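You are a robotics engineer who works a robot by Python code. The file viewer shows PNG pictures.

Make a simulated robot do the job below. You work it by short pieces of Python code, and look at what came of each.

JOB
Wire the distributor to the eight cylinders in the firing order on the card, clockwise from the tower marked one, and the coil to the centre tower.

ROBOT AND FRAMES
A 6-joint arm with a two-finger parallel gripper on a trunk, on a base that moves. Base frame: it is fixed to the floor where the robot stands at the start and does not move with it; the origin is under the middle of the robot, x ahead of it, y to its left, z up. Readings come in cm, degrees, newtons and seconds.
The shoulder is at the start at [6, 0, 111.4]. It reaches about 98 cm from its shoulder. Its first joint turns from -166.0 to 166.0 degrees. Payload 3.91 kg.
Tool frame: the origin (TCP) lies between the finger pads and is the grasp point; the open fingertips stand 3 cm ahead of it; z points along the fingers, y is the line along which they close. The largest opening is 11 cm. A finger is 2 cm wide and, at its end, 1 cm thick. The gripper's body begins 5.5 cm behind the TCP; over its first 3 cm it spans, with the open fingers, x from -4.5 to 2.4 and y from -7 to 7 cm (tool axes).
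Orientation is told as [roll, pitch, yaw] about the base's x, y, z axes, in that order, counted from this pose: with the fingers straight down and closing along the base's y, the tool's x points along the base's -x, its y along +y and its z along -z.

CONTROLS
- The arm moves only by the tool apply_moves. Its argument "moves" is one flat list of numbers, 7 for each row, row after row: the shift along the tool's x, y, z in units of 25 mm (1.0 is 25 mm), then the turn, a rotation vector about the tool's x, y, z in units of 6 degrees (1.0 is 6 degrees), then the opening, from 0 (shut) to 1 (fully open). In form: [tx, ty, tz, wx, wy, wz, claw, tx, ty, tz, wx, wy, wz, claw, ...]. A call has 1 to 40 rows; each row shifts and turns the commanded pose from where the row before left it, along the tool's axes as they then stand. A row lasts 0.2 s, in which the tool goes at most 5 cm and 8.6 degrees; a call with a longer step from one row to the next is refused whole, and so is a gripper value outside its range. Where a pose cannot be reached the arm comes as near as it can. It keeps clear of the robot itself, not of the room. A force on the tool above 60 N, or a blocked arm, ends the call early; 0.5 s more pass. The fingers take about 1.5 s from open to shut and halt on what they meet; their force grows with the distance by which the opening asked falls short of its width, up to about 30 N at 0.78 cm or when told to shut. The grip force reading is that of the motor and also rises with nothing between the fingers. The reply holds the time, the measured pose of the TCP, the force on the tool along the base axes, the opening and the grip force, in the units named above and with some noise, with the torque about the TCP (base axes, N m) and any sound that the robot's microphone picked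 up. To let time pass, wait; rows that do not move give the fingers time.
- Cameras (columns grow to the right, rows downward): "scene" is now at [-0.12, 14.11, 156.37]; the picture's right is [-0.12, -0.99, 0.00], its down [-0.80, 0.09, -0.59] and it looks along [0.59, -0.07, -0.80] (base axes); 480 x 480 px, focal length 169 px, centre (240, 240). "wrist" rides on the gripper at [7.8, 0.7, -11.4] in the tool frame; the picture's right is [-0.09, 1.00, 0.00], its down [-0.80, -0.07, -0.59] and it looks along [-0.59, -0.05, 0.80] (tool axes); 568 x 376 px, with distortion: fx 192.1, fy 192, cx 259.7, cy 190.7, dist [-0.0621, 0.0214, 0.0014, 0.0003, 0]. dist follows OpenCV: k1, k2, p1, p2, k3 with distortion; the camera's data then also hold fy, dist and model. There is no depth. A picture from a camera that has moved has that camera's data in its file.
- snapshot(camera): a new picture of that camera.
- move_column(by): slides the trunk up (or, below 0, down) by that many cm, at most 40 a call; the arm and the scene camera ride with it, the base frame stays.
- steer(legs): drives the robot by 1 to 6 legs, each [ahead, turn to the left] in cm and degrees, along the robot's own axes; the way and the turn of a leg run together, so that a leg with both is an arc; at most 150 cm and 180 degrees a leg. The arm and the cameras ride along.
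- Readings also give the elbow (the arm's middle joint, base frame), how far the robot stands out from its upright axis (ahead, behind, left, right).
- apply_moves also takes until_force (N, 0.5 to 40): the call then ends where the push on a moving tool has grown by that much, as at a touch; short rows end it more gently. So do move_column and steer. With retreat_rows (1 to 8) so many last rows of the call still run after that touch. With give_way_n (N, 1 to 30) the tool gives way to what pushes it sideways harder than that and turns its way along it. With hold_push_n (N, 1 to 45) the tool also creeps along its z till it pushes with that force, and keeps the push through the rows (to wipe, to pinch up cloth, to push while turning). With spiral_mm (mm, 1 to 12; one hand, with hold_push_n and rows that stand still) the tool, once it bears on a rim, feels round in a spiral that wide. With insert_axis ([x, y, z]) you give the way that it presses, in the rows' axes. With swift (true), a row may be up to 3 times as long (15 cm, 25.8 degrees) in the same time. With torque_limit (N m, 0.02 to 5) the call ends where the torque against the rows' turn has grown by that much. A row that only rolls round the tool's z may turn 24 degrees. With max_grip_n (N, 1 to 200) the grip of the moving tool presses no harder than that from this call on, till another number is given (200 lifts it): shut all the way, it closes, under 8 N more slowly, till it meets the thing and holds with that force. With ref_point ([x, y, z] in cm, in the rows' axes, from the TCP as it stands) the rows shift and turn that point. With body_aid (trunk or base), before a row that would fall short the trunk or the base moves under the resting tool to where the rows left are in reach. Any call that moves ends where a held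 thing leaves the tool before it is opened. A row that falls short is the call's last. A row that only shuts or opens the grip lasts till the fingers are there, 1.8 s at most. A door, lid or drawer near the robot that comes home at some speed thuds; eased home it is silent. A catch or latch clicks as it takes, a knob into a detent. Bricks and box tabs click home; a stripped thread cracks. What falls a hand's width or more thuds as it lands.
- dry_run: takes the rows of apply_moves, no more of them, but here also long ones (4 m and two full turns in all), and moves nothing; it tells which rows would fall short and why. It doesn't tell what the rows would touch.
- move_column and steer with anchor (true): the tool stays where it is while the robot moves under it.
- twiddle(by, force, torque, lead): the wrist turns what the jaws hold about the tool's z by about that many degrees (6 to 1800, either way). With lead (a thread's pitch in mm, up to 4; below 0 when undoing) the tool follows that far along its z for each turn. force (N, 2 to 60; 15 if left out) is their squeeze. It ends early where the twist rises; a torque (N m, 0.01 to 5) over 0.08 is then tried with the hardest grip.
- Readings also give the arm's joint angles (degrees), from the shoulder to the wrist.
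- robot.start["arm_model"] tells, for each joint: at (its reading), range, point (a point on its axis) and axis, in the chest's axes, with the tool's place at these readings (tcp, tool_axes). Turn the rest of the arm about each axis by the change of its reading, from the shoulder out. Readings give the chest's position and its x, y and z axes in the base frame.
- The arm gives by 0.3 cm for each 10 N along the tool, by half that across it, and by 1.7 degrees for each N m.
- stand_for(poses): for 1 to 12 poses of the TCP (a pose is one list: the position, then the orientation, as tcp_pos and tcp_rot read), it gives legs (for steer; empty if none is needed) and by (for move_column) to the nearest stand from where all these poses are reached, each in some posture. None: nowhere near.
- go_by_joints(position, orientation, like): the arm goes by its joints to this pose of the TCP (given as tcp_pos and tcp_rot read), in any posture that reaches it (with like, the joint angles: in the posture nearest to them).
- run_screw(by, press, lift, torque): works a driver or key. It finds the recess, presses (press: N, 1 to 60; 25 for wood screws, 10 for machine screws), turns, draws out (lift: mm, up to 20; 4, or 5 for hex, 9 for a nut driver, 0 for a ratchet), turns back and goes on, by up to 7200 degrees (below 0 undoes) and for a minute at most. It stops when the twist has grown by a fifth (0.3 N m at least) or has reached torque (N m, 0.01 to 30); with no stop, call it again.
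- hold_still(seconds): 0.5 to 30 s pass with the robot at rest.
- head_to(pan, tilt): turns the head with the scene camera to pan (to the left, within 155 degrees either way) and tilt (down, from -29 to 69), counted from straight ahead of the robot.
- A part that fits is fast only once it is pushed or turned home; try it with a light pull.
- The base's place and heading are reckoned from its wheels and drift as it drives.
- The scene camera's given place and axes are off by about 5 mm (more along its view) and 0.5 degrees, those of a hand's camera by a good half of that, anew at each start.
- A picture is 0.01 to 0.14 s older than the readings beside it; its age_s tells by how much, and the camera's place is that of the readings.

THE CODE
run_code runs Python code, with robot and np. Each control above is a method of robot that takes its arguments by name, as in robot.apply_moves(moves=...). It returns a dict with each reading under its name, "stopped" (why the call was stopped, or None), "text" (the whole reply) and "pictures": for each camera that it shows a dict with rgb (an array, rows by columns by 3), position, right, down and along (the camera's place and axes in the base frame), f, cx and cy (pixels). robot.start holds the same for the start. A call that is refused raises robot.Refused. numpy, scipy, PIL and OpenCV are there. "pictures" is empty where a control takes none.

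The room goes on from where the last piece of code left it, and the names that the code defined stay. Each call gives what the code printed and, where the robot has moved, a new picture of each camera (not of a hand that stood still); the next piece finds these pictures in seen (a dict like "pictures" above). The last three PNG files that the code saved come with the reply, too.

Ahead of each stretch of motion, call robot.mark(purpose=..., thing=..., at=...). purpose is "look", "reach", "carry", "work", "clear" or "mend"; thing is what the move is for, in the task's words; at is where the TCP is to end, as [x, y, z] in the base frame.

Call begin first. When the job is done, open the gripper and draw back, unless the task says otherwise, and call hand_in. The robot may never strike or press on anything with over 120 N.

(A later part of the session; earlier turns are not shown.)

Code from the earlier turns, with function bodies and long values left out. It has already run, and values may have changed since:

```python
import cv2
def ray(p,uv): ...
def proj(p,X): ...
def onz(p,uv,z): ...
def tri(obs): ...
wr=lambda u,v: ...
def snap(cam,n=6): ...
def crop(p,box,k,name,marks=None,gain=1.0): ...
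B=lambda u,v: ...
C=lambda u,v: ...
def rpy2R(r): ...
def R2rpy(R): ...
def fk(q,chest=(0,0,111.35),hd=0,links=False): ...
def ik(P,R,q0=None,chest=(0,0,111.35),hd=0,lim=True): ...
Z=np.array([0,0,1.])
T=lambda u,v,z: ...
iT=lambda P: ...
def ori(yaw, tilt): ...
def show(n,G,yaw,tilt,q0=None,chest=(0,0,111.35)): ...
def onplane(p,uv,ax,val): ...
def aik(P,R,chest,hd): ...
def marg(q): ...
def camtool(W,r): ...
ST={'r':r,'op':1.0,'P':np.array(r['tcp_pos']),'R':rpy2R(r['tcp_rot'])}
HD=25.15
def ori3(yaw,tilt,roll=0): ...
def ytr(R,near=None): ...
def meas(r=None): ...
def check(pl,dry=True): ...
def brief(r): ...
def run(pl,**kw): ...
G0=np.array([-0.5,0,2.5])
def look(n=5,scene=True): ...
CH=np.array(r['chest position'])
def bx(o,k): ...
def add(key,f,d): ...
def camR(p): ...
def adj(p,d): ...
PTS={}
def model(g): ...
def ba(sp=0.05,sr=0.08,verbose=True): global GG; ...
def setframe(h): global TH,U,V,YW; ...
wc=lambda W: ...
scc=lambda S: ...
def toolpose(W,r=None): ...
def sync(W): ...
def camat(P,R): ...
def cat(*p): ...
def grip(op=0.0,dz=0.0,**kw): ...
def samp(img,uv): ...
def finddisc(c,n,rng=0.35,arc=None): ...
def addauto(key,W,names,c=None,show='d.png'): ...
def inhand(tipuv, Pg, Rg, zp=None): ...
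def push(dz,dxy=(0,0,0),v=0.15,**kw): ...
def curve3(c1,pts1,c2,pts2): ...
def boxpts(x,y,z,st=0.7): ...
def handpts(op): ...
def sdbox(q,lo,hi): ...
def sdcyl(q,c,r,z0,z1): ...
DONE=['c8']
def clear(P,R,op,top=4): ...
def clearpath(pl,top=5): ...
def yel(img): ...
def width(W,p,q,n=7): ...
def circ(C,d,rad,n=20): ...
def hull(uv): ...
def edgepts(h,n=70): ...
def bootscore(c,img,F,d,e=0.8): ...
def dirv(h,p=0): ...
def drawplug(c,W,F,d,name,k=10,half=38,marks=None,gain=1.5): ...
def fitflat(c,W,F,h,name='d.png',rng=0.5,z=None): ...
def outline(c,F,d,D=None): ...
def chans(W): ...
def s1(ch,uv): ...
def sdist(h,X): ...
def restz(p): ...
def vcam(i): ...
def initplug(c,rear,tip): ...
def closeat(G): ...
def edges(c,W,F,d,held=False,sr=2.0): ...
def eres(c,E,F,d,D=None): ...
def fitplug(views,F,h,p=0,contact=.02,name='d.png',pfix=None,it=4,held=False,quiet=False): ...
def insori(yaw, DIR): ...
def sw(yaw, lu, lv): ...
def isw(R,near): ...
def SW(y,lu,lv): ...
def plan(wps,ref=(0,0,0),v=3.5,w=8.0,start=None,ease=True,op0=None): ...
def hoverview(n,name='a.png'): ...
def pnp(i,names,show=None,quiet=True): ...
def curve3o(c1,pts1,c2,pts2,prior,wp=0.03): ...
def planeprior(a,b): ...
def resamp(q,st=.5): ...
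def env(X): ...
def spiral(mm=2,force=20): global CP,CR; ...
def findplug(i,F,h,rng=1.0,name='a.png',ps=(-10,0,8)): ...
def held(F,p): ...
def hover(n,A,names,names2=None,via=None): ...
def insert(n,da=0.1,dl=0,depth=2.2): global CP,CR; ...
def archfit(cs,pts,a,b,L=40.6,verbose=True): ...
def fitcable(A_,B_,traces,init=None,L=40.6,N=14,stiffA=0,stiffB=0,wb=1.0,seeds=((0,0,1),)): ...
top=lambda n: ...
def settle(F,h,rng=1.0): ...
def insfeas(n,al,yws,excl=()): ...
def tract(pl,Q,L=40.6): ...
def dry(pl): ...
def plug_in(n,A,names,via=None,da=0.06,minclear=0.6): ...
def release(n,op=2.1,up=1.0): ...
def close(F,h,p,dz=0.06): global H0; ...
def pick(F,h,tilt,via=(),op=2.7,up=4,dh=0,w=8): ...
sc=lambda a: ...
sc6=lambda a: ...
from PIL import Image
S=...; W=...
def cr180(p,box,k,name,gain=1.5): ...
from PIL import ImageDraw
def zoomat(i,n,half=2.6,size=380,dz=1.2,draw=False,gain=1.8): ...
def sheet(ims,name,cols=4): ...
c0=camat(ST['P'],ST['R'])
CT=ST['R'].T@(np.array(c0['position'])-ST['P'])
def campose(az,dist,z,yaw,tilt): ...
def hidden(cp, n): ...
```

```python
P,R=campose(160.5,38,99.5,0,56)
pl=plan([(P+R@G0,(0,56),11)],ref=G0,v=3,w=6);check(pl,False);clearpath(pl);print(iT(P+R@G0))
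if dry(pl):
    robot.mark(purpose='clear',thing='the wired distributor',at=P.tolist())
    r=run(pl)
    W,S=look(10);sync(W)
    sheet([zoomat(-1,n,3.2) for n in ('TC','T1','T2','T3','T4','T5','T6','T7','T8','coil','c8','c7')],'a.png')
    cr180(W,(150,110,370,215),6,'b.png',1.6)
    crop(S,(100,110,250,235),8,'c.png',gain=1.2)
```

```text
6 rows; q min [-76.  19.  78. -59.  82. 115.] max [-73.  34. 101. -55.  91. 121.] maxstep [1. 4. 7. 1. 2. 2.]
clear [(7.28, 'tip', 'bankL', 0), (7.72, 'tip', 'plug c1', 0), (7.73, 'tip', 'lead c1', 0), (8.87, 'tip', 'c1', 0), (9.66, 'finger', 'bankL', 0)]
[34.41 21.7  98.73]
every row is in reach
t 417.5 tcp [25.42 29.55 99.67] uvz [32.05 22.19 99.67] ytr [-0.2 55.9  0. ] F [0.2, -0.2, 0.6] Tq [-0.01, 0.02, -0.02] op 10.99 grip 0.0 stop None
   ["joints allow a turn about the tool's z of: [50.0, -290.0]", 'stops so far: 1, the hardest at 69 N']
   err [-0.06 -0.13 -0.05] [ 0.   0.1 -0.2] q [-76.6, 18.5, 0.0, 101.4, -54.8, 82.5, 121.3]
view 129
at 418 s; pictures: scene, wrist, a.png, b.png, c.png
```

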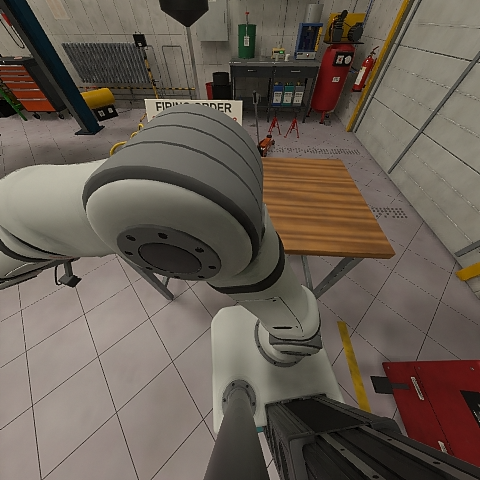

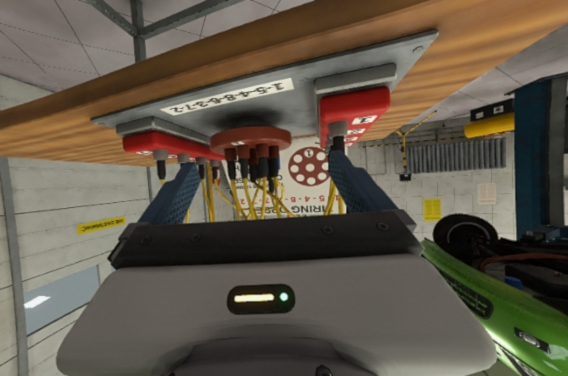

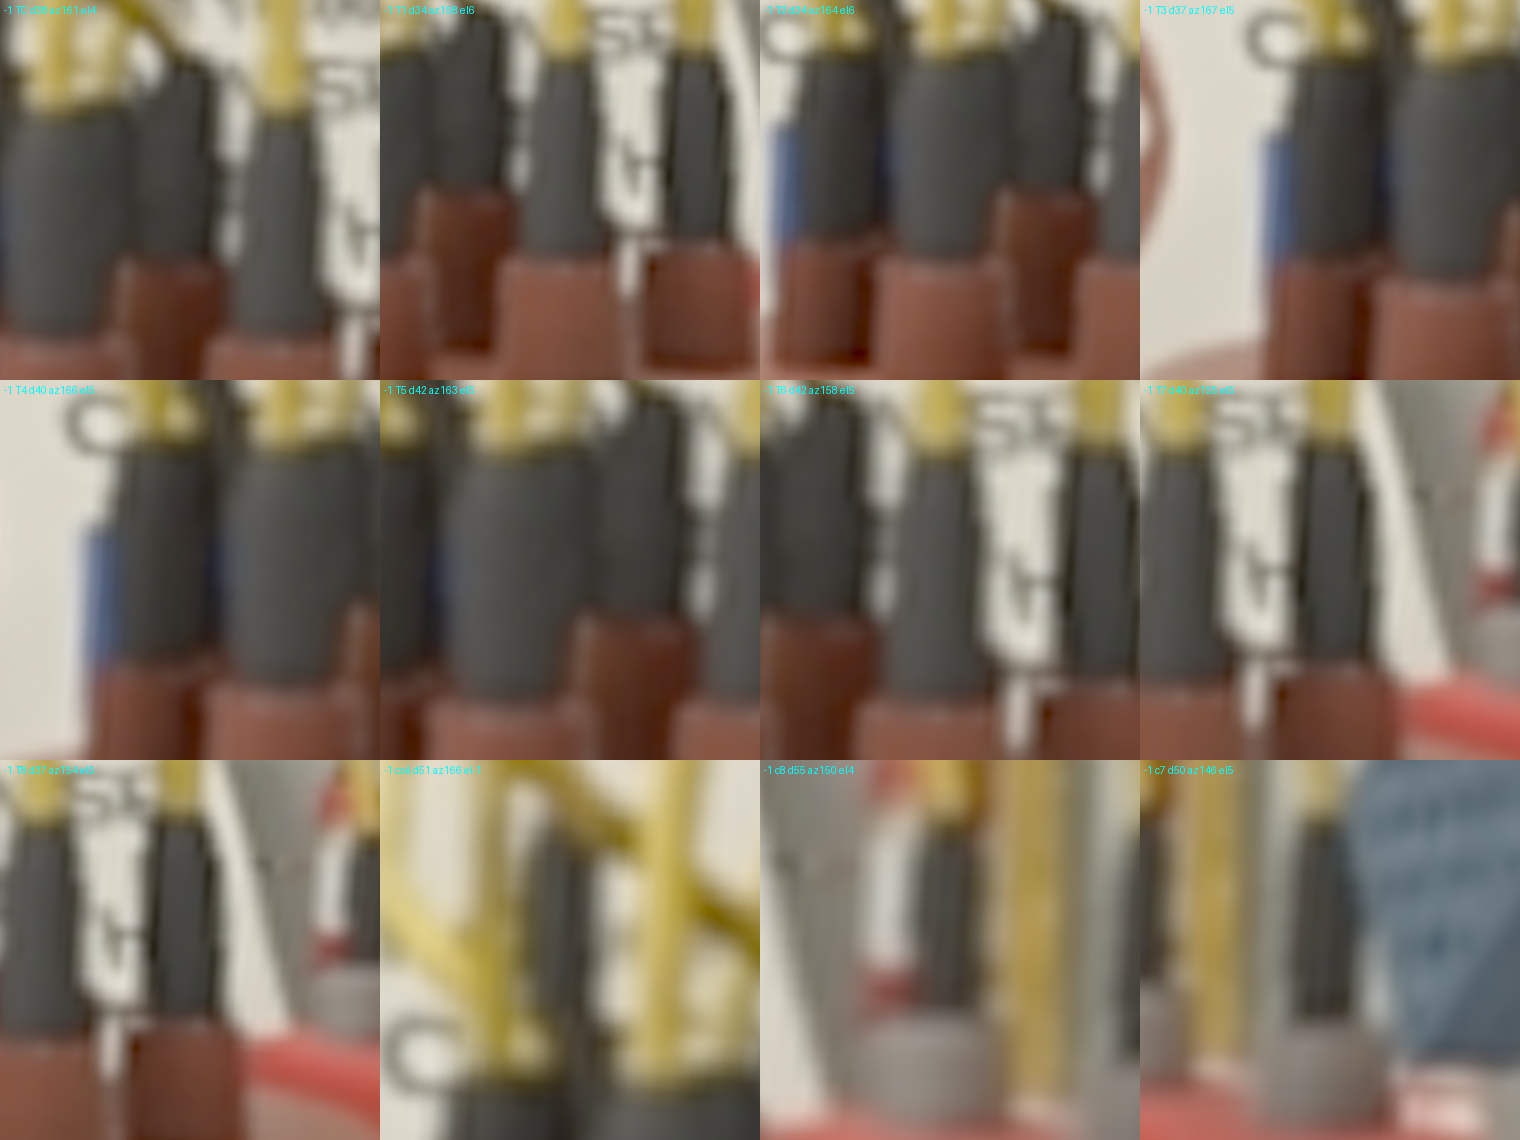

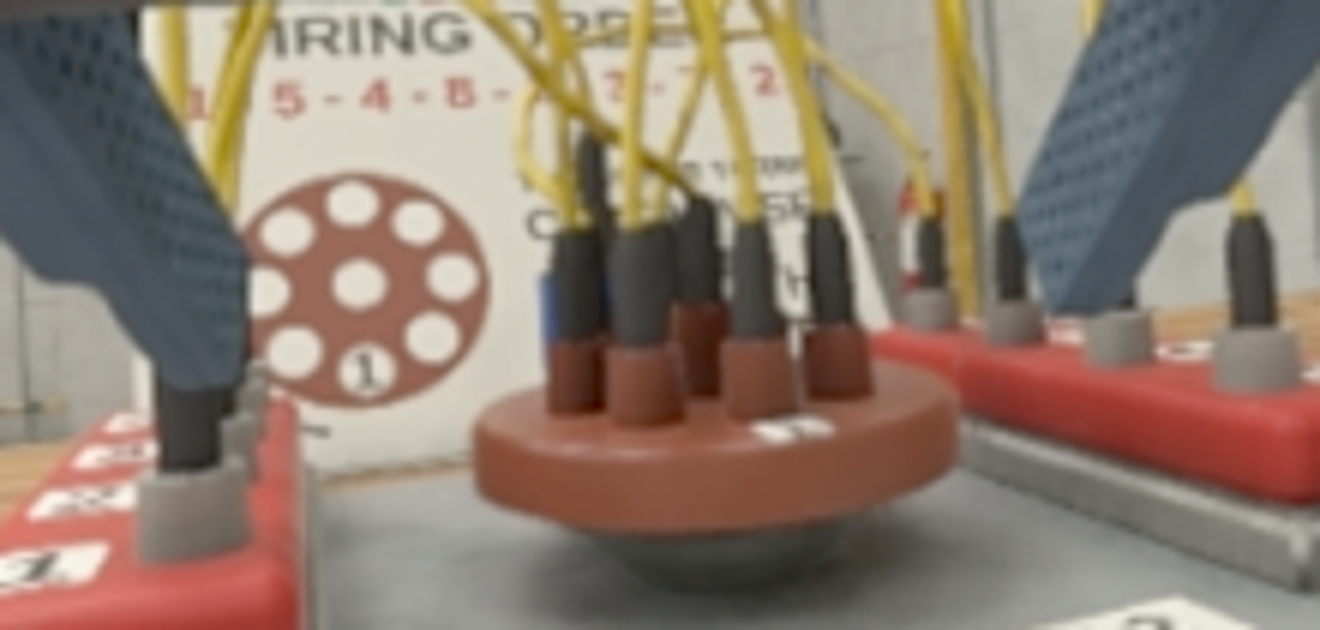

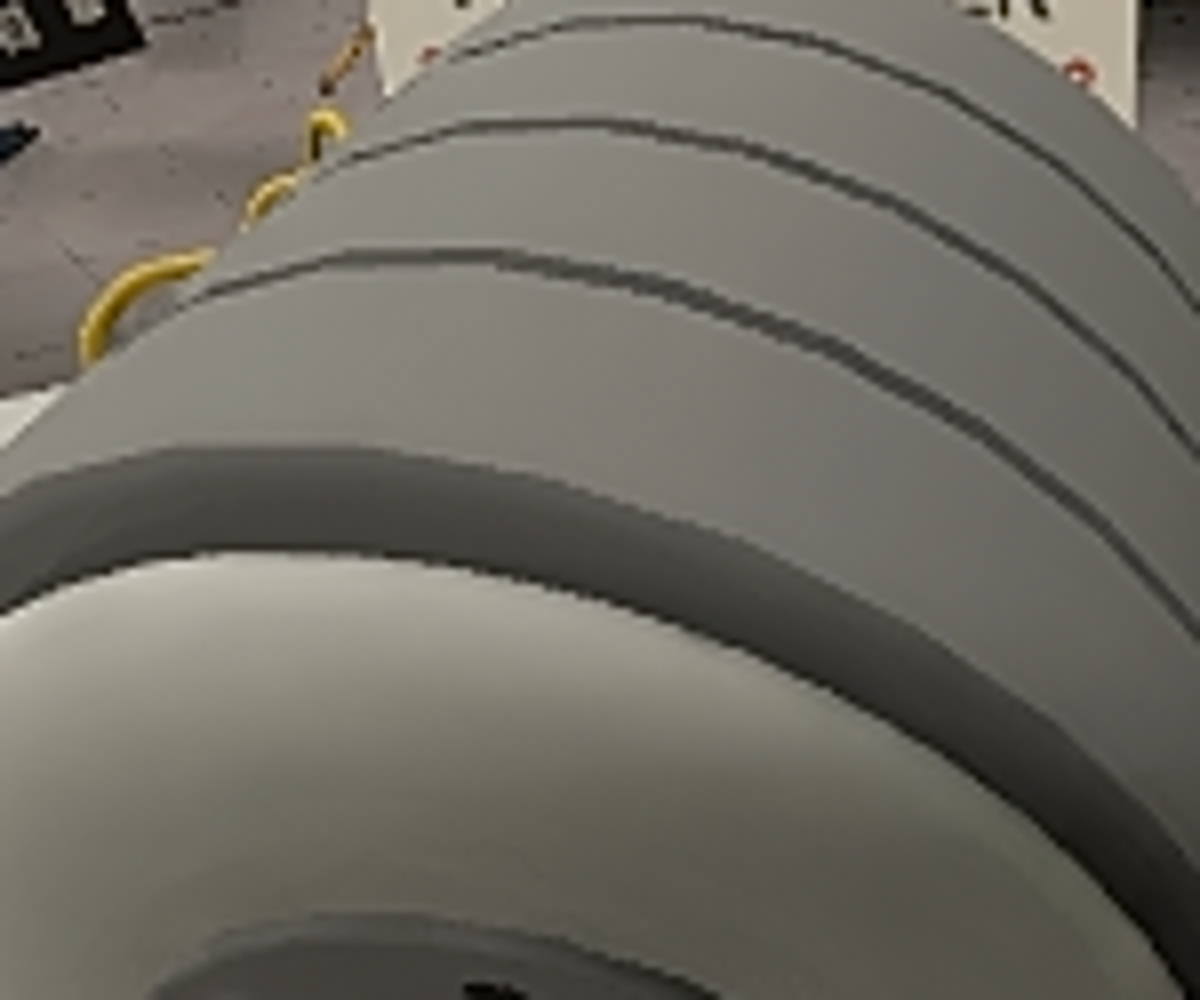

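```python
ims=[]
for n in ('T4','T5','T6','T7','coil'):
    cand=[]
    for i in range(100,130):
        try:
            c,_=vcam(i);cp=np.array(c['position']);t=iT(cp-PTS[n]);dd=np.linalg.norm(t);uv=proj(c,PTS[n])
            if dd<50 and 0<uv[0]<568 and 0<uv[1]<212 and abs(t[2]/dd)<.35 and (PTS[n]-cp)@np.array(c['along'])>0 and hidden(cp,n)>-.1: cand.append((i,hidden(cp,n)))
        except Exception as e: pass
    print(n,cand)
    ims+=[zoomat(i,n,2.8,300) for i,_ in cand[-4:]]+[Image.new('RGB',(300,300))]*(4-len(cand[-4:]))
sheet(ims,'a.png')
```

```text
T4 [(101, np.float64(0.5)), (102, np.float64(0.5)), (103, np.float64(0.5)), (115, np.float64(0.1)), (120, np.float64(0.0)), (121, np.float64(-0.0)), (125, np.float64(0.0)), (126, np.float64(0.0)), (127, np.float64(0.0))]
T5 [(107, np.float64(0.3)), (108, np.float64(0.3)), (109, np.float64(0.3)), (125, np.float64(0.1)), (126, np.float64(0.0)), (127, np.float64(0.1)), (128, np.float64(0.5)), (129, np.float64(0.0))]
T6 [(119, np.float64(0.3)), (120, np.float64(0.3)), (121, np.float64(0.3))]
T7 [(101, np.float64(0.8)), (102, np.float64(0.8)), (103, np.float64(0.8)), (113, np.float64(0.8)), (114, np.float64(0.9)), (115, np.float64(1.1))]
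coil [(113, np.float64(0.1)), (114, np.float64(0.5)), (115, np.float64(0.8)), (125, np.float64(2.6)), (126, np.float64(2.6)), (127, np.float64(2.6))]
at 418 s; pictures: a.png
```

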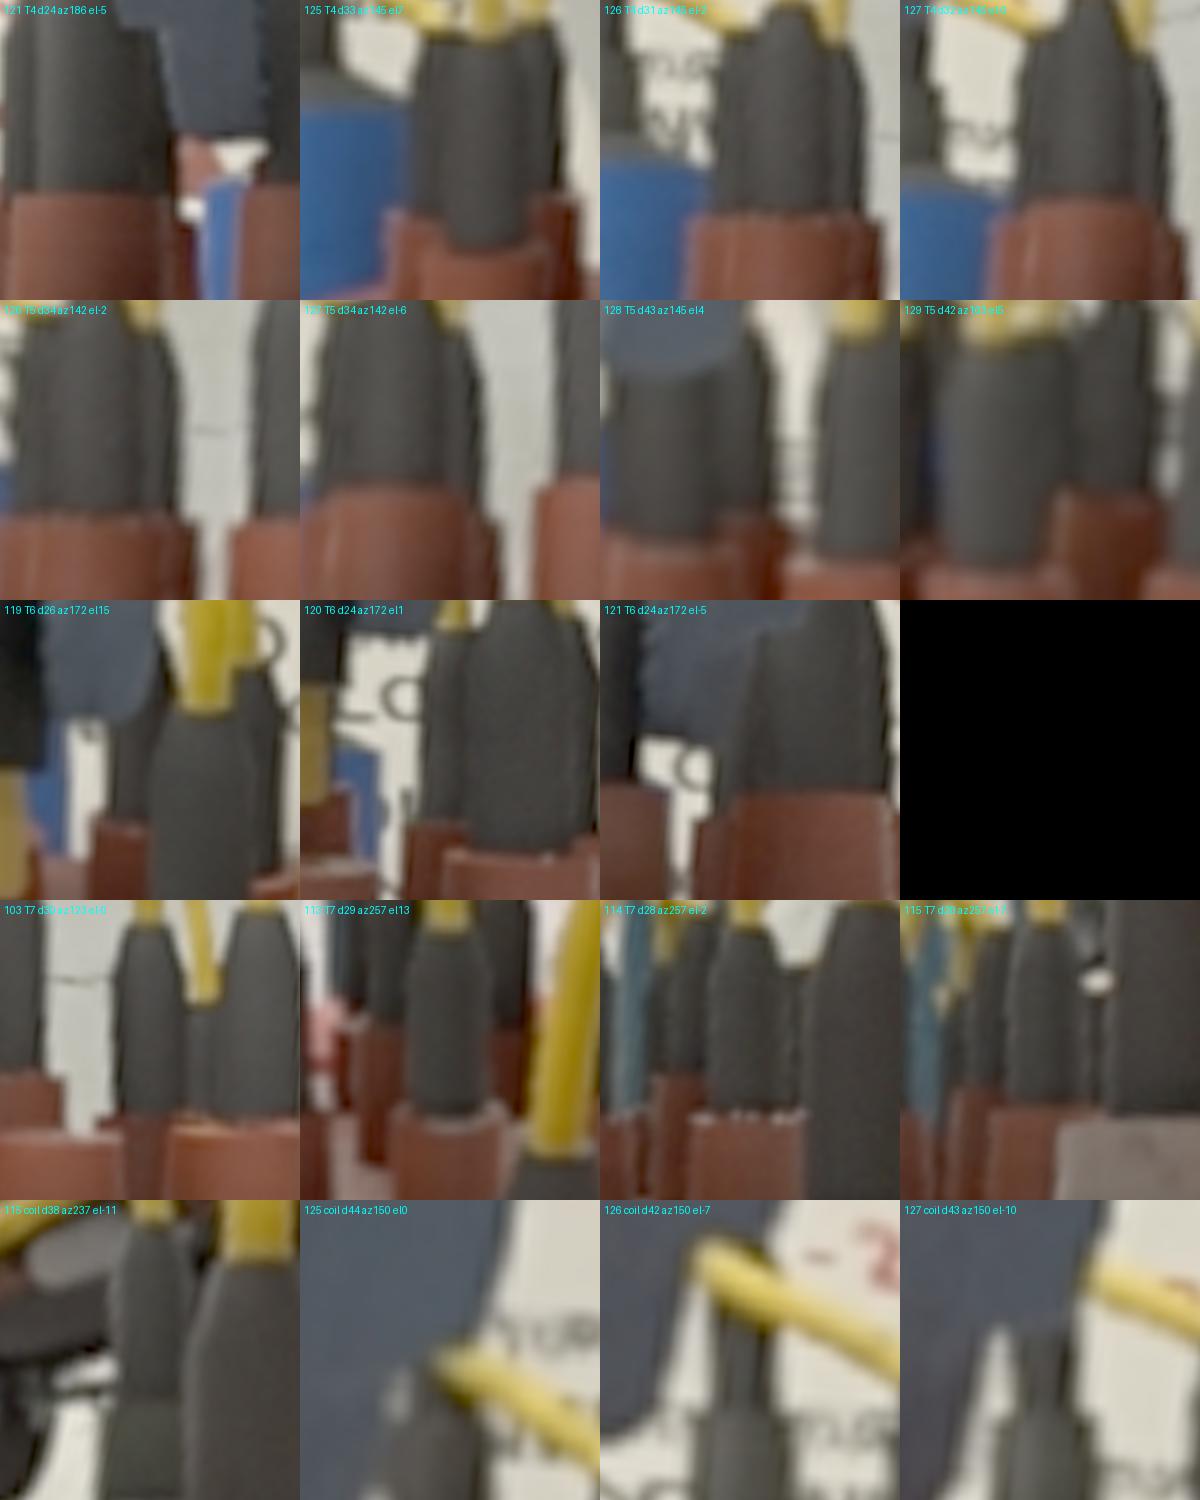

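Request:
hand_in()

```text
Handed in.
```

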